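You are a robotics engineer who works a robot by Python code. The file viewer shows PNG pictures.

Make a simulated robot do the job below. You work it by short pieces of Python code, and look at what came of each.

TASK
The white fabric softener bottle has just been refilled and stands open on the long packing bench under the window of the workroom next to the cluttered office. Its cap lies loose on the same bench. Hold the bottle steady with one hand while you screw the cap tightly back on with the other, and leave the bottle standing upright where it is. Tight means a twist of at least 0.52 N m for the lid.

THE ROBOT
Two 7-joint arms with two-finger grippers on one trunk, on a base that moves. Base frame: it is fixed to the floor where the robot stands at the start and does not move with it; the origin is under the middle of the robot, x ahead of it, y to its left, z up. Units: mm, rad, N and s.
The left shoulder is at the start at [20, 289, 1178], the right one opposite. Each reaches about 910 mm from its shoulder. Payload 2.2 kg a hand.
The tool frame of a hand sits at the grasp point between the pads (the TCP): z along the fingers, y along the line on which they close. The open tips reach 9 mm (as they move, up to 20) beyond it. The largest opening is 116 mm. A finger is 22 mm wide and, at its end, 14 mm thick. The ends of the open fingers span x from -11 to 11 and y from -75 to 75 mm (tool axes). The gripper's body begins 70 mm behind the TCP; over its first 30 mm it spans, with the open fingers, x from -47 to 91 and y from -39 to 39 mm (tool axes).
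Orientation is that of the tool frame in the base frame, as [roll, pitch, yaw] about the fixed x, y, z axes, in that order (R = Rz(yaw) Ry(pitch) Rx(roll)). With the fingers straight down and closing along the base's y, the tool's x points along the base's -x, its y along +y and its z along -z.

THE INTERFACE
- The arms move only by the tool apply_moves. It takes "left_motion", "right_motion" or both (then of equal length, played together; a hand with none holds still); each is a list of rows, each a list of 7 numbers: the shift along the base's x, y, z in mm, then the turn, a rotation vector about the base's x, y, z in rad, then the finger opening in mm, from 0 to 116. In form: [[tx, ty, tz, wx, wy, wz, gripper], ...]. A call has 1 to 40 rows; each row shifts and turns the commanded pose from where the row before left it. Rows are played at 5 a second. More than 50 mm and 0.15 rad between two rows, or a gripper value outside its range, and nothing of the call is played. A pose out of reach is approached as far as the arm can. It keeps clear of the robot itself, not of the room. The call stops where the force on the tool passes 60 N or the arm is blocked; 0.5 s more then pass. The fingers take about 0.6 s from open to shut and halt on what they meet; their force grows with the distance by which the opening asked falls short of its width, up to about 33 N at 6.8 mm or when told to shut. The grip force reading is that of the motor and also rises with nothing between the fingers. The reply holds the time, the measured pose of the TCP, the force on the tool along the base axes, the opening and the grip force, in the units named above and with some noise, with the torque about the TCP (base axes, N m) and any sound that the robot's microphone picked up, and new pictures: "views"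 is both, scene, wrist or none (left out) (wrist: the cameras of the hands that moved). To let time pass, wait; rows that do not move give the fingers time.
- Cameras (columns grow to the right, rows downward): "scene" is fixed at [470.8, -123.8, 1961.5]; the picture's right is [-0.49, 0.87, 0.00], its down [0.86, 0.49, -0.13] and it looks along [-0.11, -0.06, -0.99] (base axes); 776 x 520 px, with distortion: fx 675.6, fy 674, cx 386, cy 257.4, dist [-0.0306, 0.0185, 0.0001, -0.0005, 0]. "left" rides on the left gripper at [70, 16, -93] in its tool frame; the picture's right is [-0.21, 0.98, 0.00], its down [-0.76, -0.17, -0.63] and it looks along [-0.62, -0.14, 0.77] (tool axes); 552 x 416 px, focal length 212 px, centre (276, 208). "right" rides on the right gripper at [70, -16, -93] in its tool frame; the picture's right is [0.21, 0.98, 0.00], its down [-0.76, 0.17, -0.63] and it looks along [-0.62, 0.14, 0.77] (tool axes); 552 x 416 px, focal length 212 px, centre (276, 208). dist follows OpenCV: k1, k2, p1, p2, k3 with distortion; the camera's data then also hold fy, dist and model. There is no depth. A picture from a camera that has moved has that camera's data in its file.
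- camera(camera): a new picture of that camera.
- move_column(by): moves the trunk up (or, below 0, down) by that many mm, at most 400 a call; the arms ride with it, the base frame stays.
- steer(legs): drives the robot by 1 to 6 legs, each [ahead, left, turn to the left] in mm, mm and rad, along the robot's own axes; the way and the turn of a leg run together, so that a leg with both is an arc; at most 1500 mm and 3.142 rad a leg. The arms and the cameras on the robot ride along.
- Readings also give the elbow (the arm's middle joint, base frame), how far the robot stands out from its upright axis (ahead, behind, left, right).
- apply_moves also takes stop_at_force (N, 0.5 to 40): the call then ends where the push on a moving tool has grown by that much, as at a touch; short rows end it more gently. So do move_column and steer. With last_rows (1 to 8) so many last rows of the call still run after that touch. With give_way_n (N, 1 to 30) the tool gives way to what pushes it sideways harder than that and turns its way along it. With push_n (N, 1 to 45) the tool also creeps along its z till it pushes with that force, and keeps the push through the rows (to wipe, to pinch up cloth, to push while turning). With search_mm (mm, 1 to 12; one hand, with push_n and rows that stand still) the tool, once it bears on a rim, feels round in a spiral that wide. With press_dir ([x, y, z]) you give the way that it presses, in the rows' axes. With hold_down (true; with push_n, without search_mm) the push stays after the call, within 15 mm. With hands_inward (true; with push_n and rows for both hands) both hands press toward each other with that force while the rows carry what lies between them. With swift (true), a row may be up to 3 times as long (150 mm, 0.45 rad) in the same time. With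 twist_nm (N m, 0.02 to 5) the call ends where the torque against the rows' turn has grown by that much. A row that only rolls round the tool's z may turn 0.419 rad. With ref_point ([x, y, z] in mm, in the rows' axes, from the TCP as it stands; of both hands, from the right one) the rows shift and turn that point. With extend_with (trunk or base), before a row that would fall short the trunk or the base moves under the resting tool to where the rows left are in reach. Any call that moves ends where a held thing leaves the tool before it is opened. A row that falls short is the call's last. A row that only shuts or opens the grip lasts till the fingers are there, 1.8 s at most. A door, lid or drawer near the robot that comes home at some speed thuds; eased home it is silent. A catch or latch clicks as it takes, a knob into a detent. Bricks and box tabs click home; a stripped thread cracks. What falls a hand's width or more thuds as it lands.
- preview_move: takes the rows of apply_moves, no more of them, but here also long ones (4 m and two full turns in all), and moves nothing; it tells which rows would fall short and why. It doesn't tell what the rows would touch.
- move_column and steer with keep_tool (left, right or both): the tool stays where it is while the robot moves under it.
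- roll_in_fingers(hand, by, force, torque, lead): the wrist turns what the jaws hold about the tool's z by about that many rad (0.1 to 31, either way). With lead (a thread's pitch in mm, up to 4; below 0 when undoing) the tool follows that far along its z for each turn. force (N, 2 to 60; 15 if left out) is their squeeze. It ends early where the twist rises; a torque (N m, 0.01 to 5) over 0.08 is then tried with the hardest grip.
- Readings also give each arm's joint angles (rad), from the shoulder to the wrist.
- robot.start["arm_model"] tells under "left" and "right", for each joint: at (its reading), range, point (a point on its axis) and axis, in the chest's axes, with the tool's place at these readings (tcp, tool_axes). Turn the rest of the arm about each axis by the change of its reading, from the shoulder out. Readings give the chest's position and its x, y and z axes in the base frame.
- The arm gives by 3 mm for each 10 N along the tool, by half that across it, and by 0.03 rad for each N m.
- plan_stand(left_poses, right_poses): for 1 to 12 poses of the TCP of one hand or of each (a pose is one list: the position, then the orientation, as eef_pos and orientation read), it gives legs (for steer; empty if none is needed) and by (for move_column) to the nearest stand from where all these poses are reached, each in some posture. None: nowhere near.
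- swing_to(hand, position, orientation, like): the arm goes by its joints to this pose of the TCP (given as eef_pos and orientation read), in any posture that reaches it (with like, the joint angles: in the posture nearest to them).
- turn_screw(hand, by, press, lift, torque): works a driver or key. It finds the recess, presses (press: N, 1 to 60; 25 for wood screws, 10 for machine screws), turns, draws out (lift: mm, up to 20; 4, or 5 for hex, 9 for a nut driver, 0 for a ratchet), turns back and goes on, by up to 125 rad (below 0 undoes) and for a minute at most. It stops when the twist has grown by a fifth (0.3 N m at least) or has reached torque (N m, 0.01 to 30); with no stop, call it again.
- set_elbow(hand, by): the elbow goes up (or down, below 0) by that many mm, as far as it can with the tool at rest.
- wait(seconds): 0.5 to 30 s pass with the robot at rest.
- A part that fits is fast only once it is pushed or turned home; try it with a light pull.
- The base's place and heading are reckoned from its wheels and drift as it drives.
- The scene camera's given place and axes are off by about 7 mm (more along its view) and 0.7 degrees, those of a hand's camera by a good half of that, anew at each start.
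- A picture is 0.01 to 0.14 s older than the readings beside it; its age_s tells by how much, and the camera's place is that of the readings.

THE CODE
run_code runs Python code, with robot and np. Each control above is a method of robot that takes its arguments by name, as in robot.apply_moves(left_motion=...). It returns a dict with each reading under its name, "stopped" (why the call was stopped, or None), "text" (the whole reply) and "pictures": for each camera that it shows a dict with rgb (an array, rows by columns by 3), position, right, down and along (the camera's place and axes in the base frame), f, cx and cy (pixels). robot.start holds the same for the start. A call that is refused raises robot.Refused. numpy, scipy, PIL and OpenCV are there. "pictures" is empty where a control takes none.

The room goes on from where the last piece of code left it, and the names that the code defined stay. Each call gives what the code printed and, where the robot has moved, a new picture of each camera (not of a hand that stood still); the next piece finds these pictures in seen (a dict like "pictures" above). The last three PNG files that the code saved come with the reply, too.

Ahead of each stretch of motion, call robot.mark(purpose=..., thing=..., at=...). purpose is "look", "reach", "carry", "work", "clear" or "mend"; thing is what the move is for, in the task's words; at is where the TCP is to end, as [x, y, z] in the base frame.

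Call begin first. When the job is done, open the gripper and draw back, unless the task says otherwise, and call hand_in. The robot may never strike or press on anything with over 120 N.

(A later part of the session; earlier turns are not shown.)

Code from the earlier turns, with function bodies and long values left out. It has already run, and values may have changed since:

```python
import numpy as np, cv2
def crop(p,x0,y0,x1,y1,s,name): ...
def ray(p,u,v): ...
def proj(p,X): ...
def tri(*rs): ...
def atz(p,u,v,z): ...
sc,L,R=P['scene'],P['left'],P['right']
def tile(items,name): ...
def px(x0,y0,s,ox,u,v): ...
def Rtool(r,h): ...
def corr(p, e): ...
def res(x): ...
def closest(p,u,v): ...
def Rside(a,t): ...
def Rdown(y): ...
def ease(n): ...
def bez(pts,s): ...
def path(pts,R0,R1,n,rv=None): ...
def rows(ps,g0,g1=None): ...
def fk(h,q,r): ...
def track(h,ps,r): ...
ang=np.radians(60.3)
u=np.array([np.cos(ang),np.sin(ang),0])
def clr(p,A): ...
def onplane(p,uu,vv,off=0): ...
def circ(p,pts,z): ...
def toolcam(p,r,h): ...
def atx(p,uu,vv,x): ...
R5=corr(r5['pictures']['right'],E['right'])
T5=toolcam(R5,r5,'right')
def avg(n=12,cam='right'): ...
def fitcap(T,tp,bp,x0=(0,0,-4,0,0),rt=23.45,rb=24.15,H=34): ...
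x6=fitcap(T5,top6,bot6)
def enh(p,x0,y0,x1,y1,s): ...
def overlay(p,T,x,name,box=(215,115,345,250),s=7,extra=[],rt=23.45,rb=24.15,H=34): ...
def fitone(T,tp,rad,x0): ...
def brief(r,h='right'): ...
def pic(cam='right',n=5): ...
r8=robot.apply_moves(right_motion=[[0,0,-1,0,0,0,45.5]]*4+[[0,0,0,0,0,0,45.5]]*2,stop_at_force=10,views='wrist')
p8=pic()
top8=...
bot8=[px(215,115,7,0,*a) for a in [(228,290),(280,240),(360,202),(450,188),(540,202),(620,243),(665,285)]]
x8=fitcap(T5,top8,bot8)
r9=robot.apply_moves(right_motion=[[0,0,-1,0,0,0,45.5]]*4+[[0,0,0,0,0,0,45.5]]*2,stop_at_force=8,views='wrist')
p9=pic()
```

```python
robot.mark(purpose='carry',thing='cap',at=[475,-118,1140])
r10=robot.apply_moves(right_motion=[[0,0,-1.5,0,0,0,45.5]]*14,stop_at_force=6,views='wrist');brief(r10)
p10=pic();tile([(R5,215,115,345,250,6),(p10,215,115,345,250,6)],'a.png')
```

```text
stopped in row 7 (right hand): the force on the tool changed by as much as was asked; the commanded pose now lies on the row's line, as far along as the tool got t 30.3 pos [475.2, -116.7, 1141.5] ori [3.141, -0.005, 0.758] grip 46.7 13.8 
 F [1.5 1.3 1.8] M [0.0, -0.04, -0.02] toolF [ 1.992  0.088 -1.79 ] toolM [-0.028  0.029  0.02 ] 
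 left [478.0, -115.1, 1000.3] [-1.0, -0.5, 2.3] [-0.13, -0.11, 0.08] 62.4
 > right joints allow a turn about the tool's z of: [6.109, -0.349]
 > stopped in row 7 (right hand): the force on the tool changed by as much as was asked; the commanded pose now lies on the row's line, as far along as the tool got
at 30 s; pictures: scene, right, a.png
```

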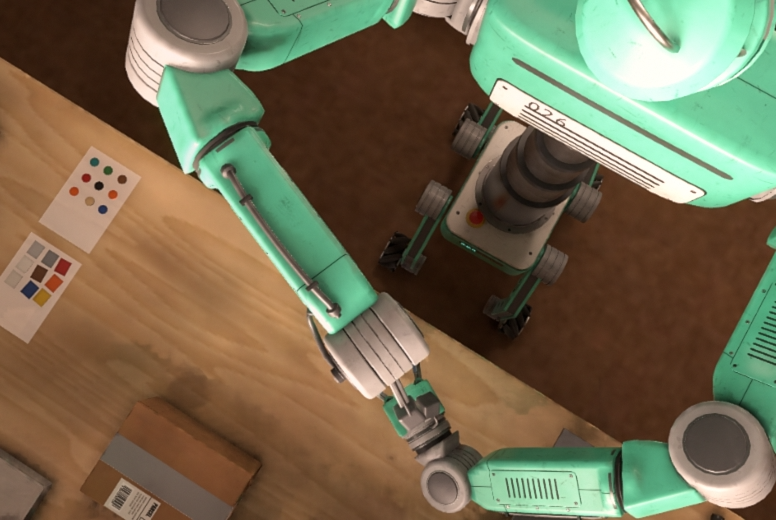

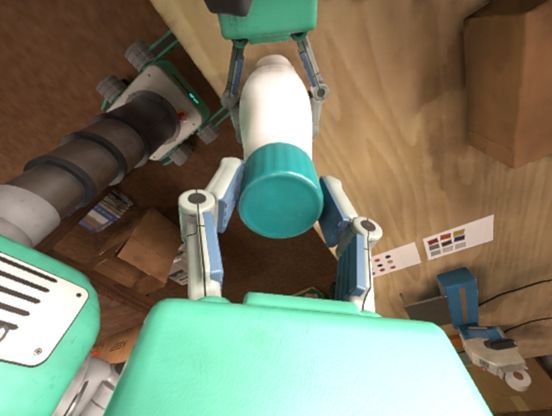

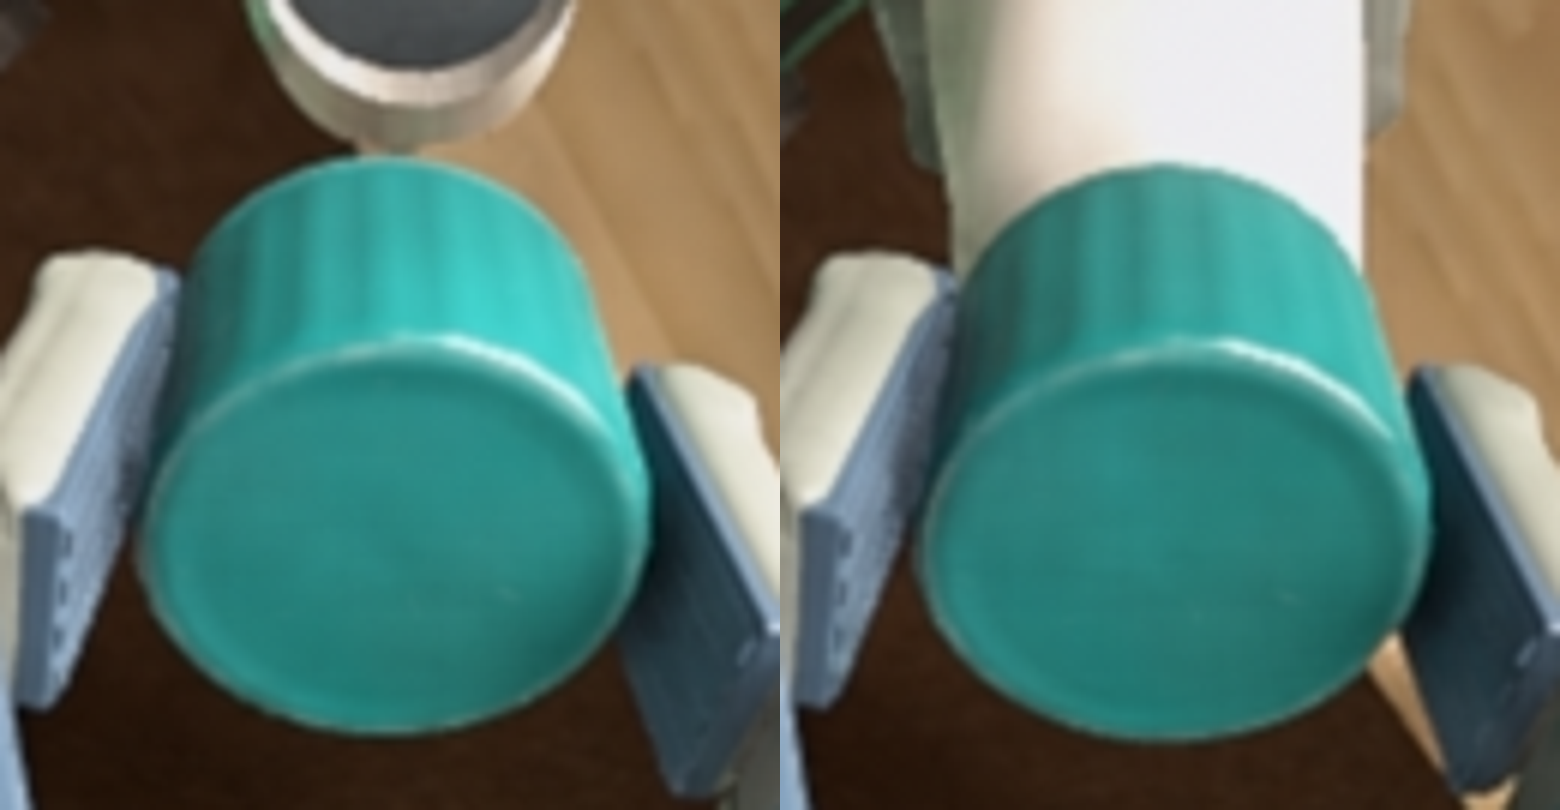

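```python
robot.mark(purpose='work',thing='cap',at=[475,-117,1138])
rw=[[0,0,0,0,0,0,35]]+[[0,0,0,0,0,-a,35] for a in [.08,.15]+[.2]*15+[.12]]
r11=robot.apply_moves(right_motion=rw,push_n=6,twist_nm=0.25,views='both');brief(r11);print(r11['right_joint angles'])
p11=pic();tile([(p10,215,115,345,250,6),(p11,215,115,345,250,6)],'a.png')
```

```text
None t 35.0 pos [474.6, -117.7, 1140.7] ori [-3.14, -0.003, -2.593] grip 46.4 31.5 
 F [-0.5 -2.8  6.2] M [0.0, -0.04, 0.03] toolF [ 1.905 -2.138 -6.191] toolM [ 0.021 -0.034 -0.03 ] 
 left [478.0, -115.1, 1000.3] [1.2, 0.2, 1.5] [-0.07, -0.07, 0.03] 62.4
 > right joints allow a turn about the tool's z of: [2.269, -3.665]
[2.615, 0.106, 0.609, 1.693, -0.424, -1.093, 0.161]
at 35 s; pictures: scene, right, a.png
```

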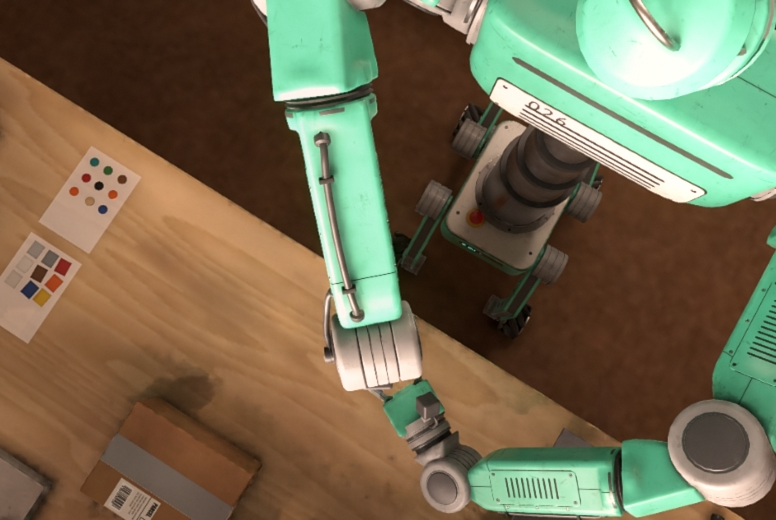

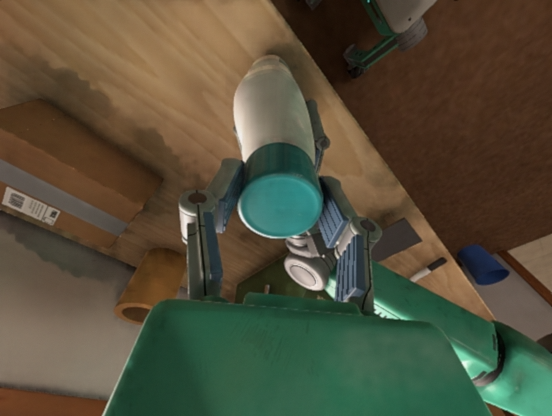

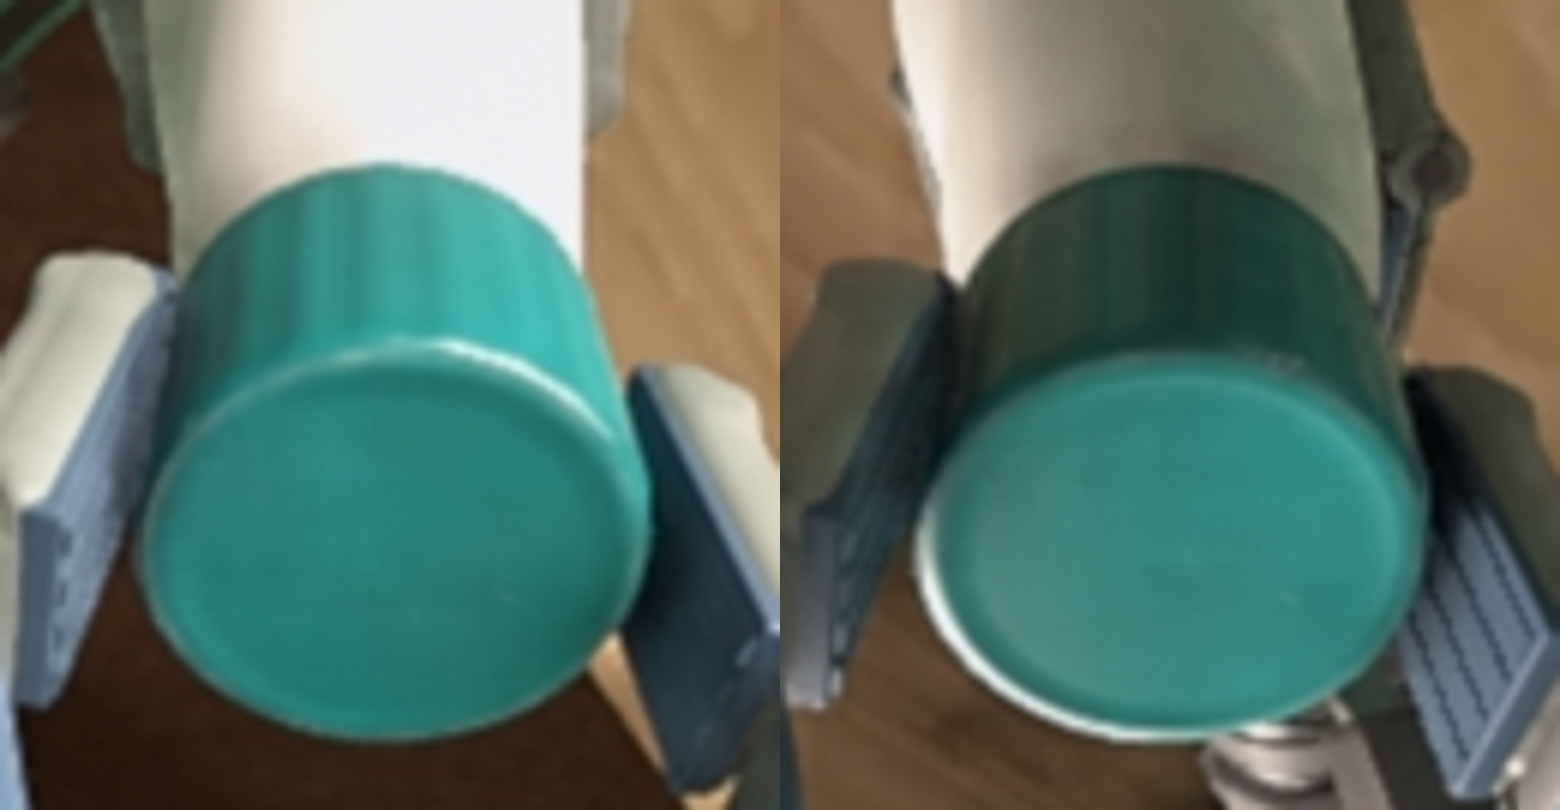

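```python
robot.mark(purpose='work',thing='cap',at=[475,-118,1138])
rw=[[0,0,0,0,0,-a,35] for a in [.08]+[.12]*17+[.08]]
r12=robot.apply_moves(right_motion=rw,push_n=6,twist_nm=0.3,views='both');brief(r12);print(r12['right_joint angles'])
p12=pic();tile([(p11,215,115,345,250,6),(p12,215,115,345,250,6)],'a.png')
```

```text
stopped in row 11 (right hand): the torque grew by the amount asked; the commanded pose is now the measured one t 37.6 pos [473.6, -117.7, 1137.0] ori [3.141, -0.007, 2.633] grip 46.4 31.4 
 F [0.7 0.3 1.6] M [-0.04, -0.06, -0.41] toolF [-0.454  0.604 -1.603] toolM [ 0.003 -0.072  0.41 ] 
 left [478.1, -114.9, 1000.3] [-0.6, -0.3, 2.7] [-0.01, -0.05, 0.29] 62.4
 > right joints allow a turn about the tool's z of: [1.047, -4.712]
 > stopped in row 11 (right hand): the torque grew by the amount asked; the commanded pose is now the measured one
[2.726, -0.099, 0.379, 1.695, -0.073, -1.025, 0.934]
at 38 s; pictures: scene, right, a.png
```

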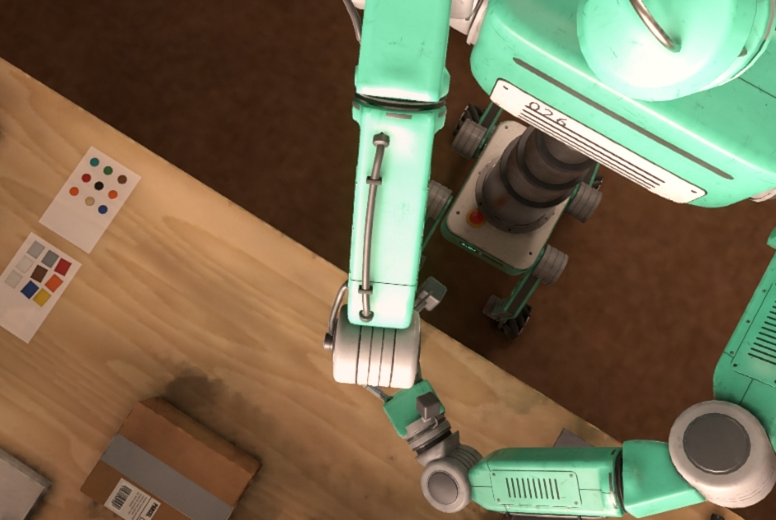

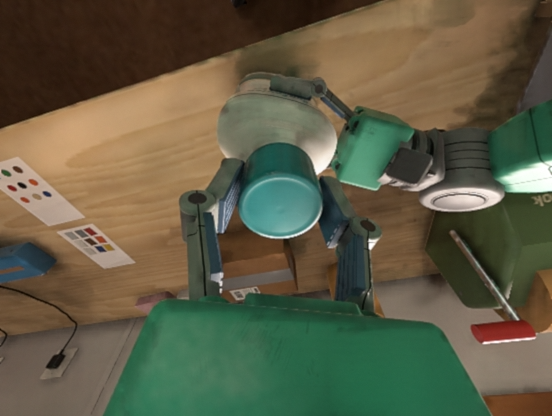

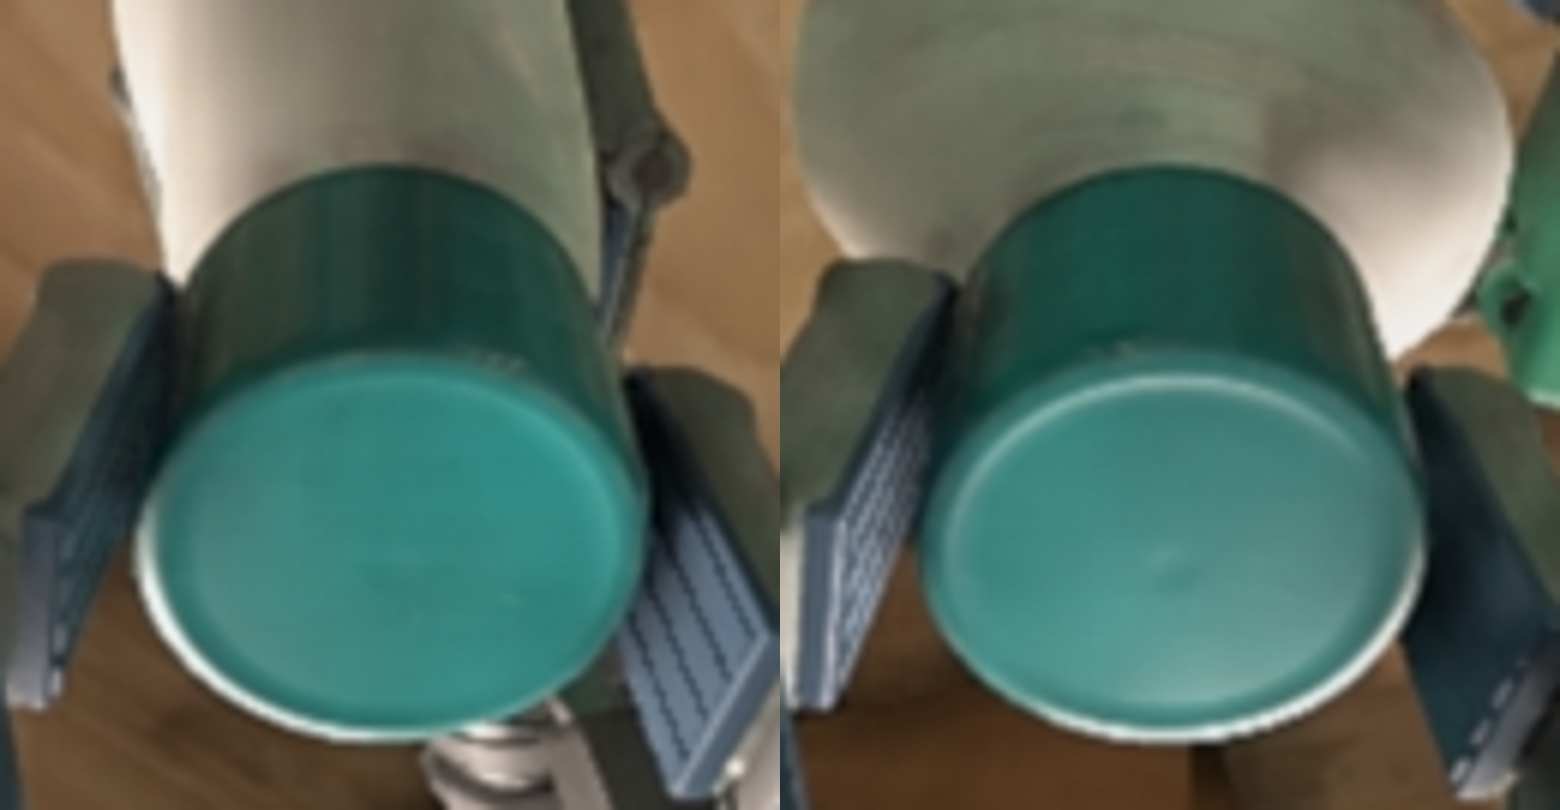

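```python
robot.mark(purpose='work',thing='cap',at=[474,-118,1137])
r13=robot.apply_moves(right_motion=[[0,0,-.1,0,0,-.025,35]]*3,twist_nm=1.3);brief(r13)
```

```text
None t 38.4 pos [473.8, -117.4, 1137.0] ori [3.141, -0.004, 2.586] grip 46.4 32.0 
 F [-0.1 -0.4  1.4] M [-0.08, -0.01, 0.55] toolF [-0.12  -0.392 -1.401] toolM [ 0.065 -0.05  -0.55 ] 
 left [478.4, -114.7, 1000.3] [1.9, -1.4, 2.6] [0.02, -0.05, -0.52] 62.4
 > right joints allow a turn about the tool's z of: [1.047, -4.712]
at 38 s; pictures: scene
```

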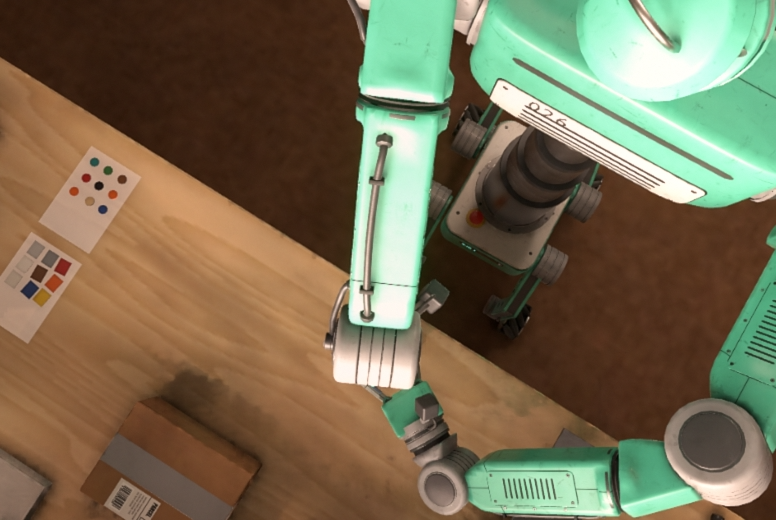

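```python
r14=robot.apply_moves(right_motion=[[0,0,0,0,0,-.02,35]]*2,twist_nm=0.4);brief(r14)
```

```text
None t 39.1 pos [473.7, -117.3, 1137.0] ori [3.141, -0.003, 2.545] grip 46.4 32.1 
 F [-0.3 -0.3  1.9] M [-0.02, 0.02, 0.64] toolF [ 0.085 -0.416 -1.9  ] toolM [ 0.03   0.006 -0.64 ] 
 left [478.2, -114.7, 1000.3] [2.8, -1.7, 2.3] [-0.07, -0.03, -0.52] 62.4
 > right joints allow a turn about the tool's z of: [1.047, -4.712]
at 39 s; pictures: scene
```

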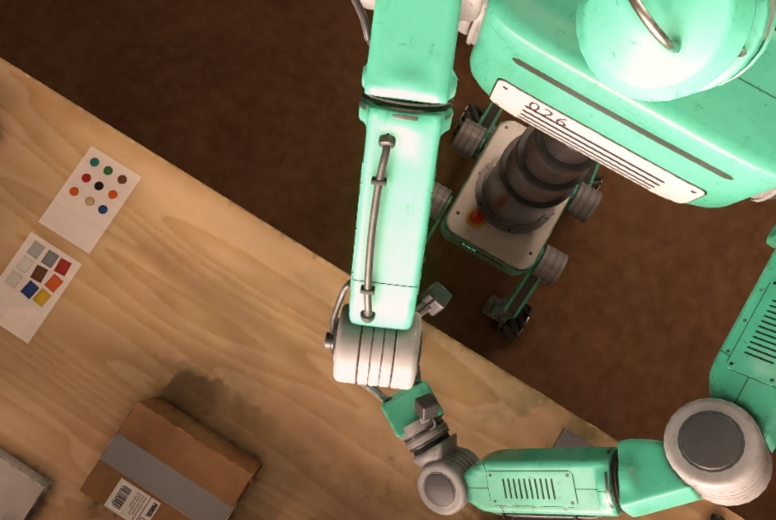

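```python
r15=robot.apply_moves(right_motion=[[0,0,0,0,0,-.025,35]]*2,twist_nm=0.4,views='wrist');brief(r15)
p15=pic();tile([(p12,200,60,370,250,4),(p15,200,60,370,250,4)],'a.png')
```

```text
None t 39.8 pos [474.0, -117.6, 1136.9] ori [-3.14, -0.005, 2.497] grip 46.4 31.3 
 F [-0.8  2.1  1.2] M [-0.02, -0.05, 0.73] toolF [ 1.907  1.196 -1.192] toolM [-0.01  -0.053 -0.73 ] 
 left [478.2, -114.8, 1000.3] [3.3, -2.0, 1.4] [0.0, -0.06, -0.58] 62.4
 > right joints allow a turn about the tool's z of: [0.873, -4.887]
at 40 s; pictures: scene, a.png
```

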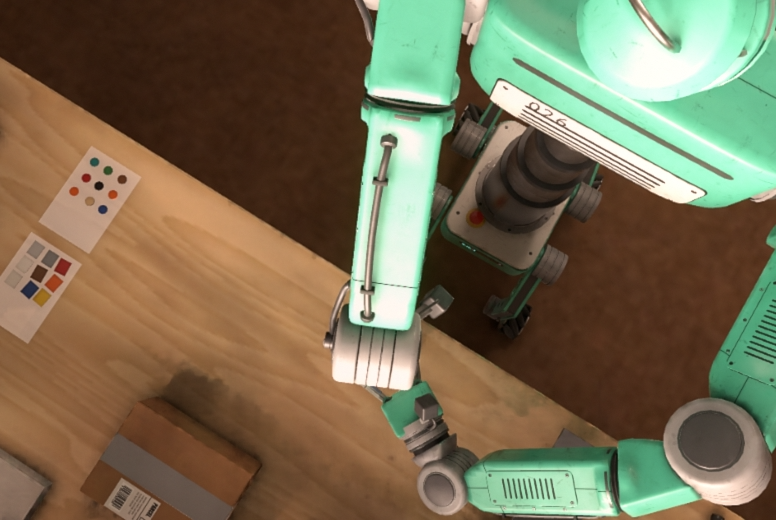

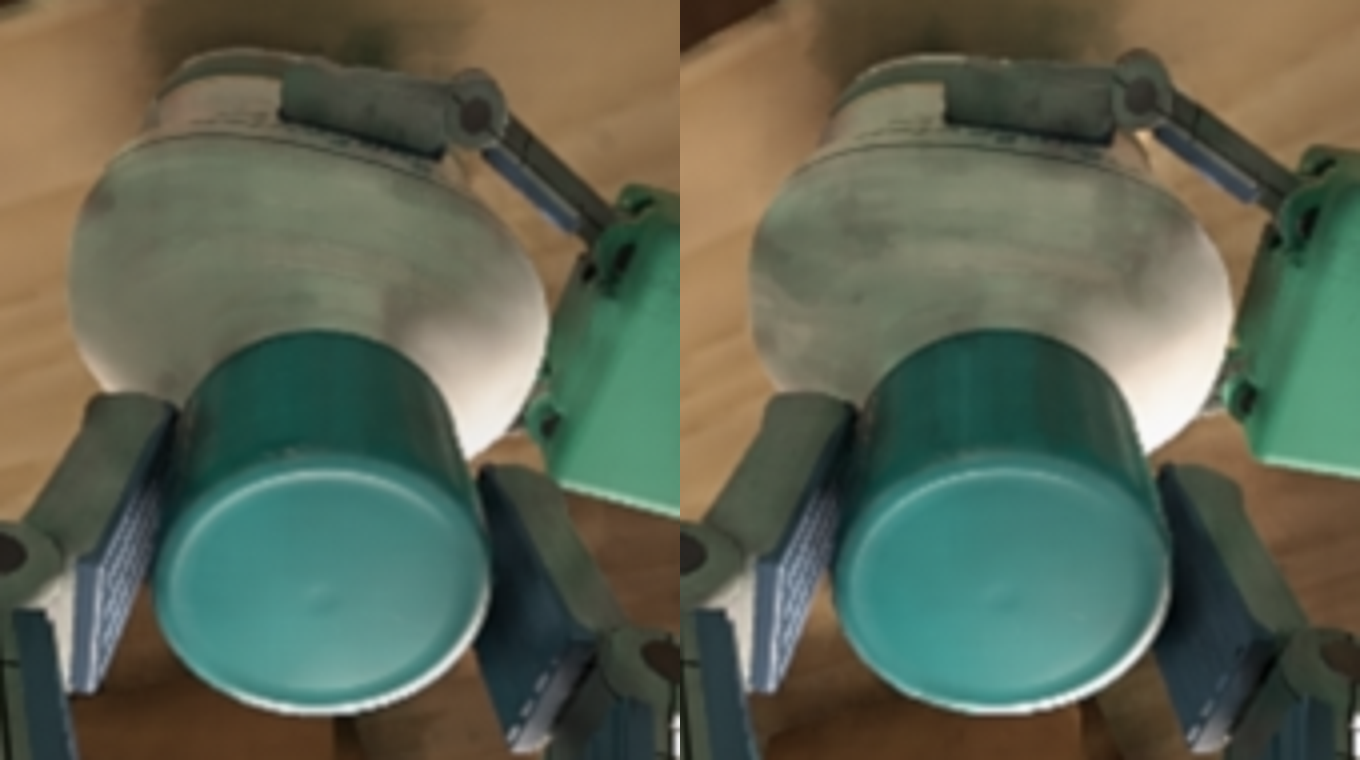

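```python
p0=np.array(r15['right_eef_pos']);pe=np.array([440,-270,1250.]);A=Rtool(r15,'right')
ps=path([p0,p0+[0,0,70],p0+[0,-20,110],pe],A,A,11)
rw=[[0,0,0,0,0,0,76]]+rows(ps,76,90)
t=robot.preview_move(right_motion=rw)['text'];print(t);assert 'every row is in reach' in t
robot.mark(purpose='clear',thing='cap',at=pe.tolist())
r16=robot.apply_moves(right_motion=rw,views='both');brief(r16)
crop(r16['pictures']['scene'],300,280,500,480,5,'b.png')
```

```text
every row is in reach
None t 43.2 pos [440.3, -270.6, 1251.9] ori [-3.14, -0.008, 2.481] grip 88.7 0.1 
 F [ 0.6 -0.3  0.4] M [0.01, -0.02, -0.01] toolF [-0.655  0.131 -0.405] toolM [-0.02 -0.01  0.01] 
 left [477.9, -114.8, 1000.3] [-0.2, 0.9, 3.1] [-0.05, -0.01, -0.03] 62.4
 > right joints allow a turn about the tool's z of: [2.094, -4.538]
at 43 s; pictures: scene, right, b.png
```

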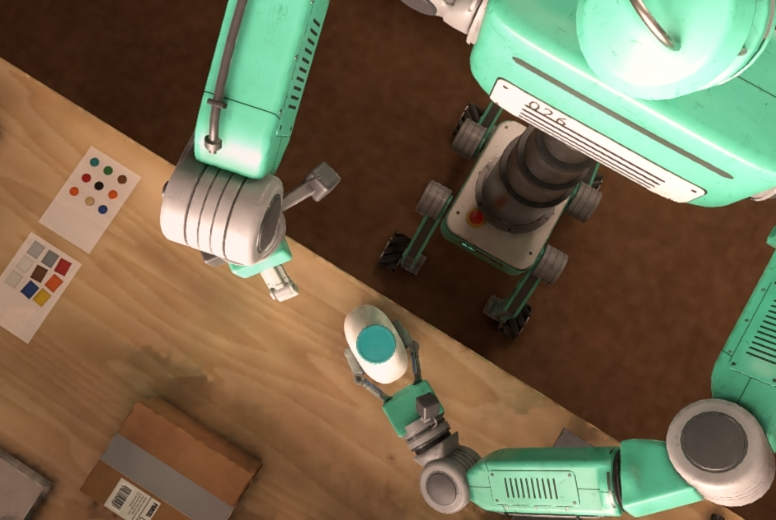

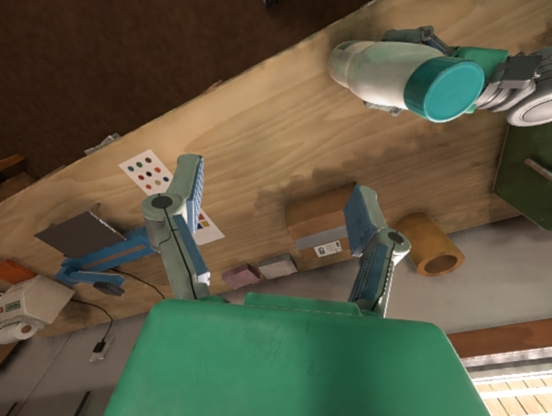

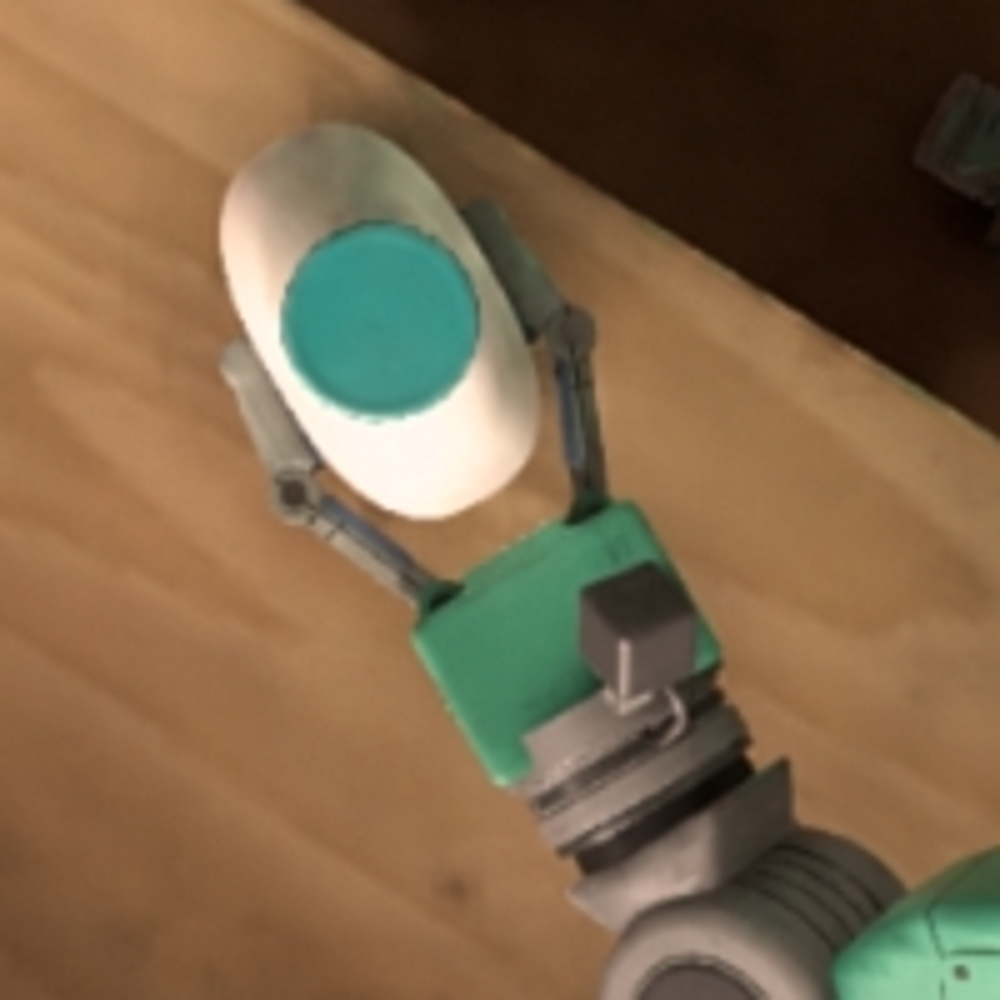

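```python
p0=np.array(r16['left_eef_pos']);pe=np.r_[476.5,-120,1140]+u*150
ps=path([p0,p0+u*60+[0,0,15],p0+u*120+[0,0,60],pe],Rtool(r16,'left'),Rside(ang,np.radians(38)),13)
print([(p-208*A[:,2]).round().tolist() for p,A in ps[::2]])
rw=[[0,0,0,0,0,0,72],[0,0,0,0,0,0,100]]+rows(ps,100,110)
t=robot.preview_move(left_motion=rw)['text'];print(t);assert 'every row is in reach' in t
robot.mark(purpose='clear',thing='fabric softener bottle',at=pe.round().tolist())
r17=robot.apply_moves(left_motion=rw,views='both');brief(r17,'left')
tile([(sc,320,280,440,400,4),(r17['pictures']['scene'],320,280,440,400,4),(pic(),320,20,500,140,4)],'a.png')
```

```text
[[581.0, 64.0, 1025.0], [588.0, 76.0, 1039.0], [601.0, 100.0, 1073.0], [614.0, 122.0, 1114.0], [623.0, 138.0, 1161.0], [629.0, 149.0, 1214.0], [632.0, 153.0, 1261.0]]
every row is in reach
None t 48.0 pos [549.5, 11.7, 1141.4] ori [3.14, -0.909, -2.085] grip 107.9 0.0 
 F [ 0.7 -0.1  0.3] M [0.01, 0.02, 0.0] toolF [ 0.079 -0.658 -0.388] toolM [-0.014  0.001 -0.018] 
 left [549.5, 11.7, 1141.4] [0.7, -0.1, 0.3] [0.01, 0.02, 0.0] 107.9
 > left joints allow a turn about the tool's z of: [4.887, -1.92]
at 48 s; pictures: scene, left, a.png
```

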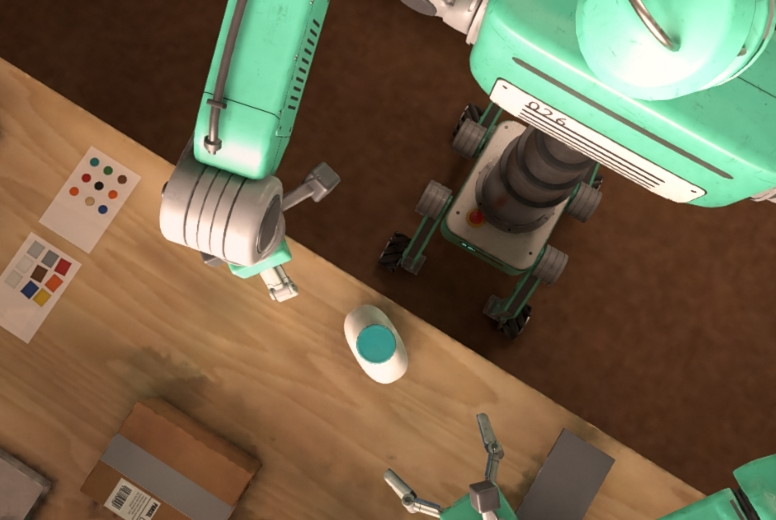

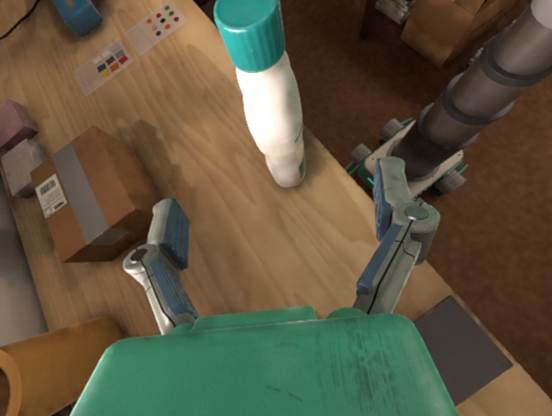

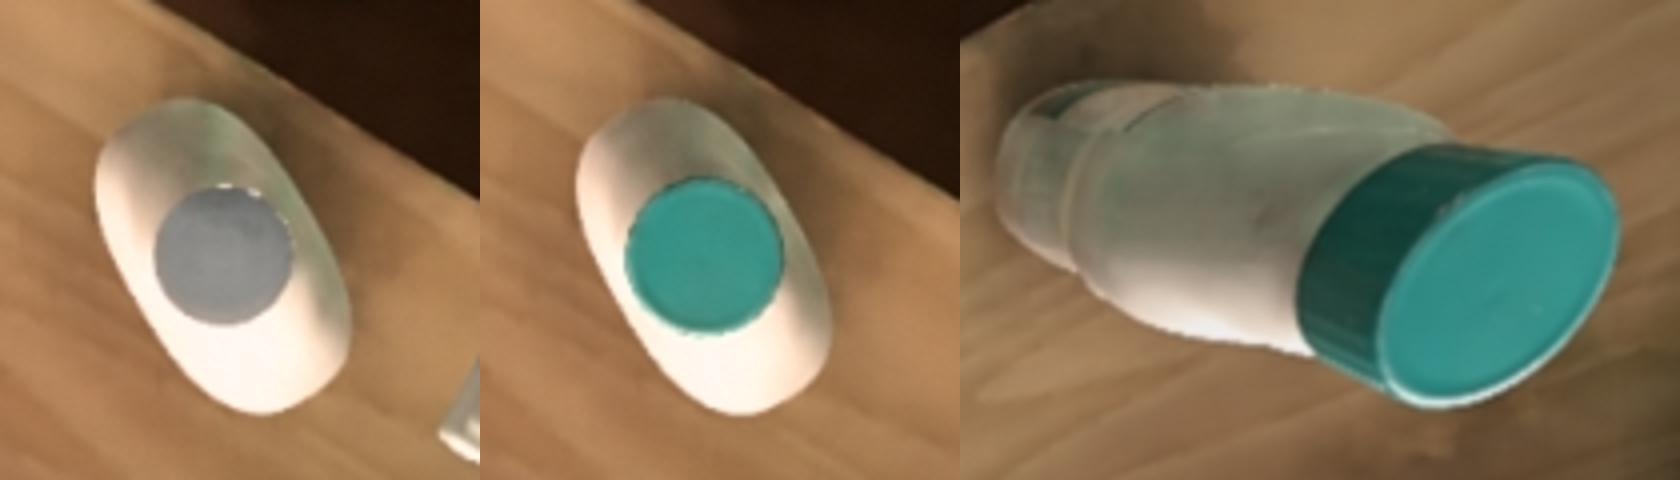

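Request:
hand_in()

```text
Handed in.
```

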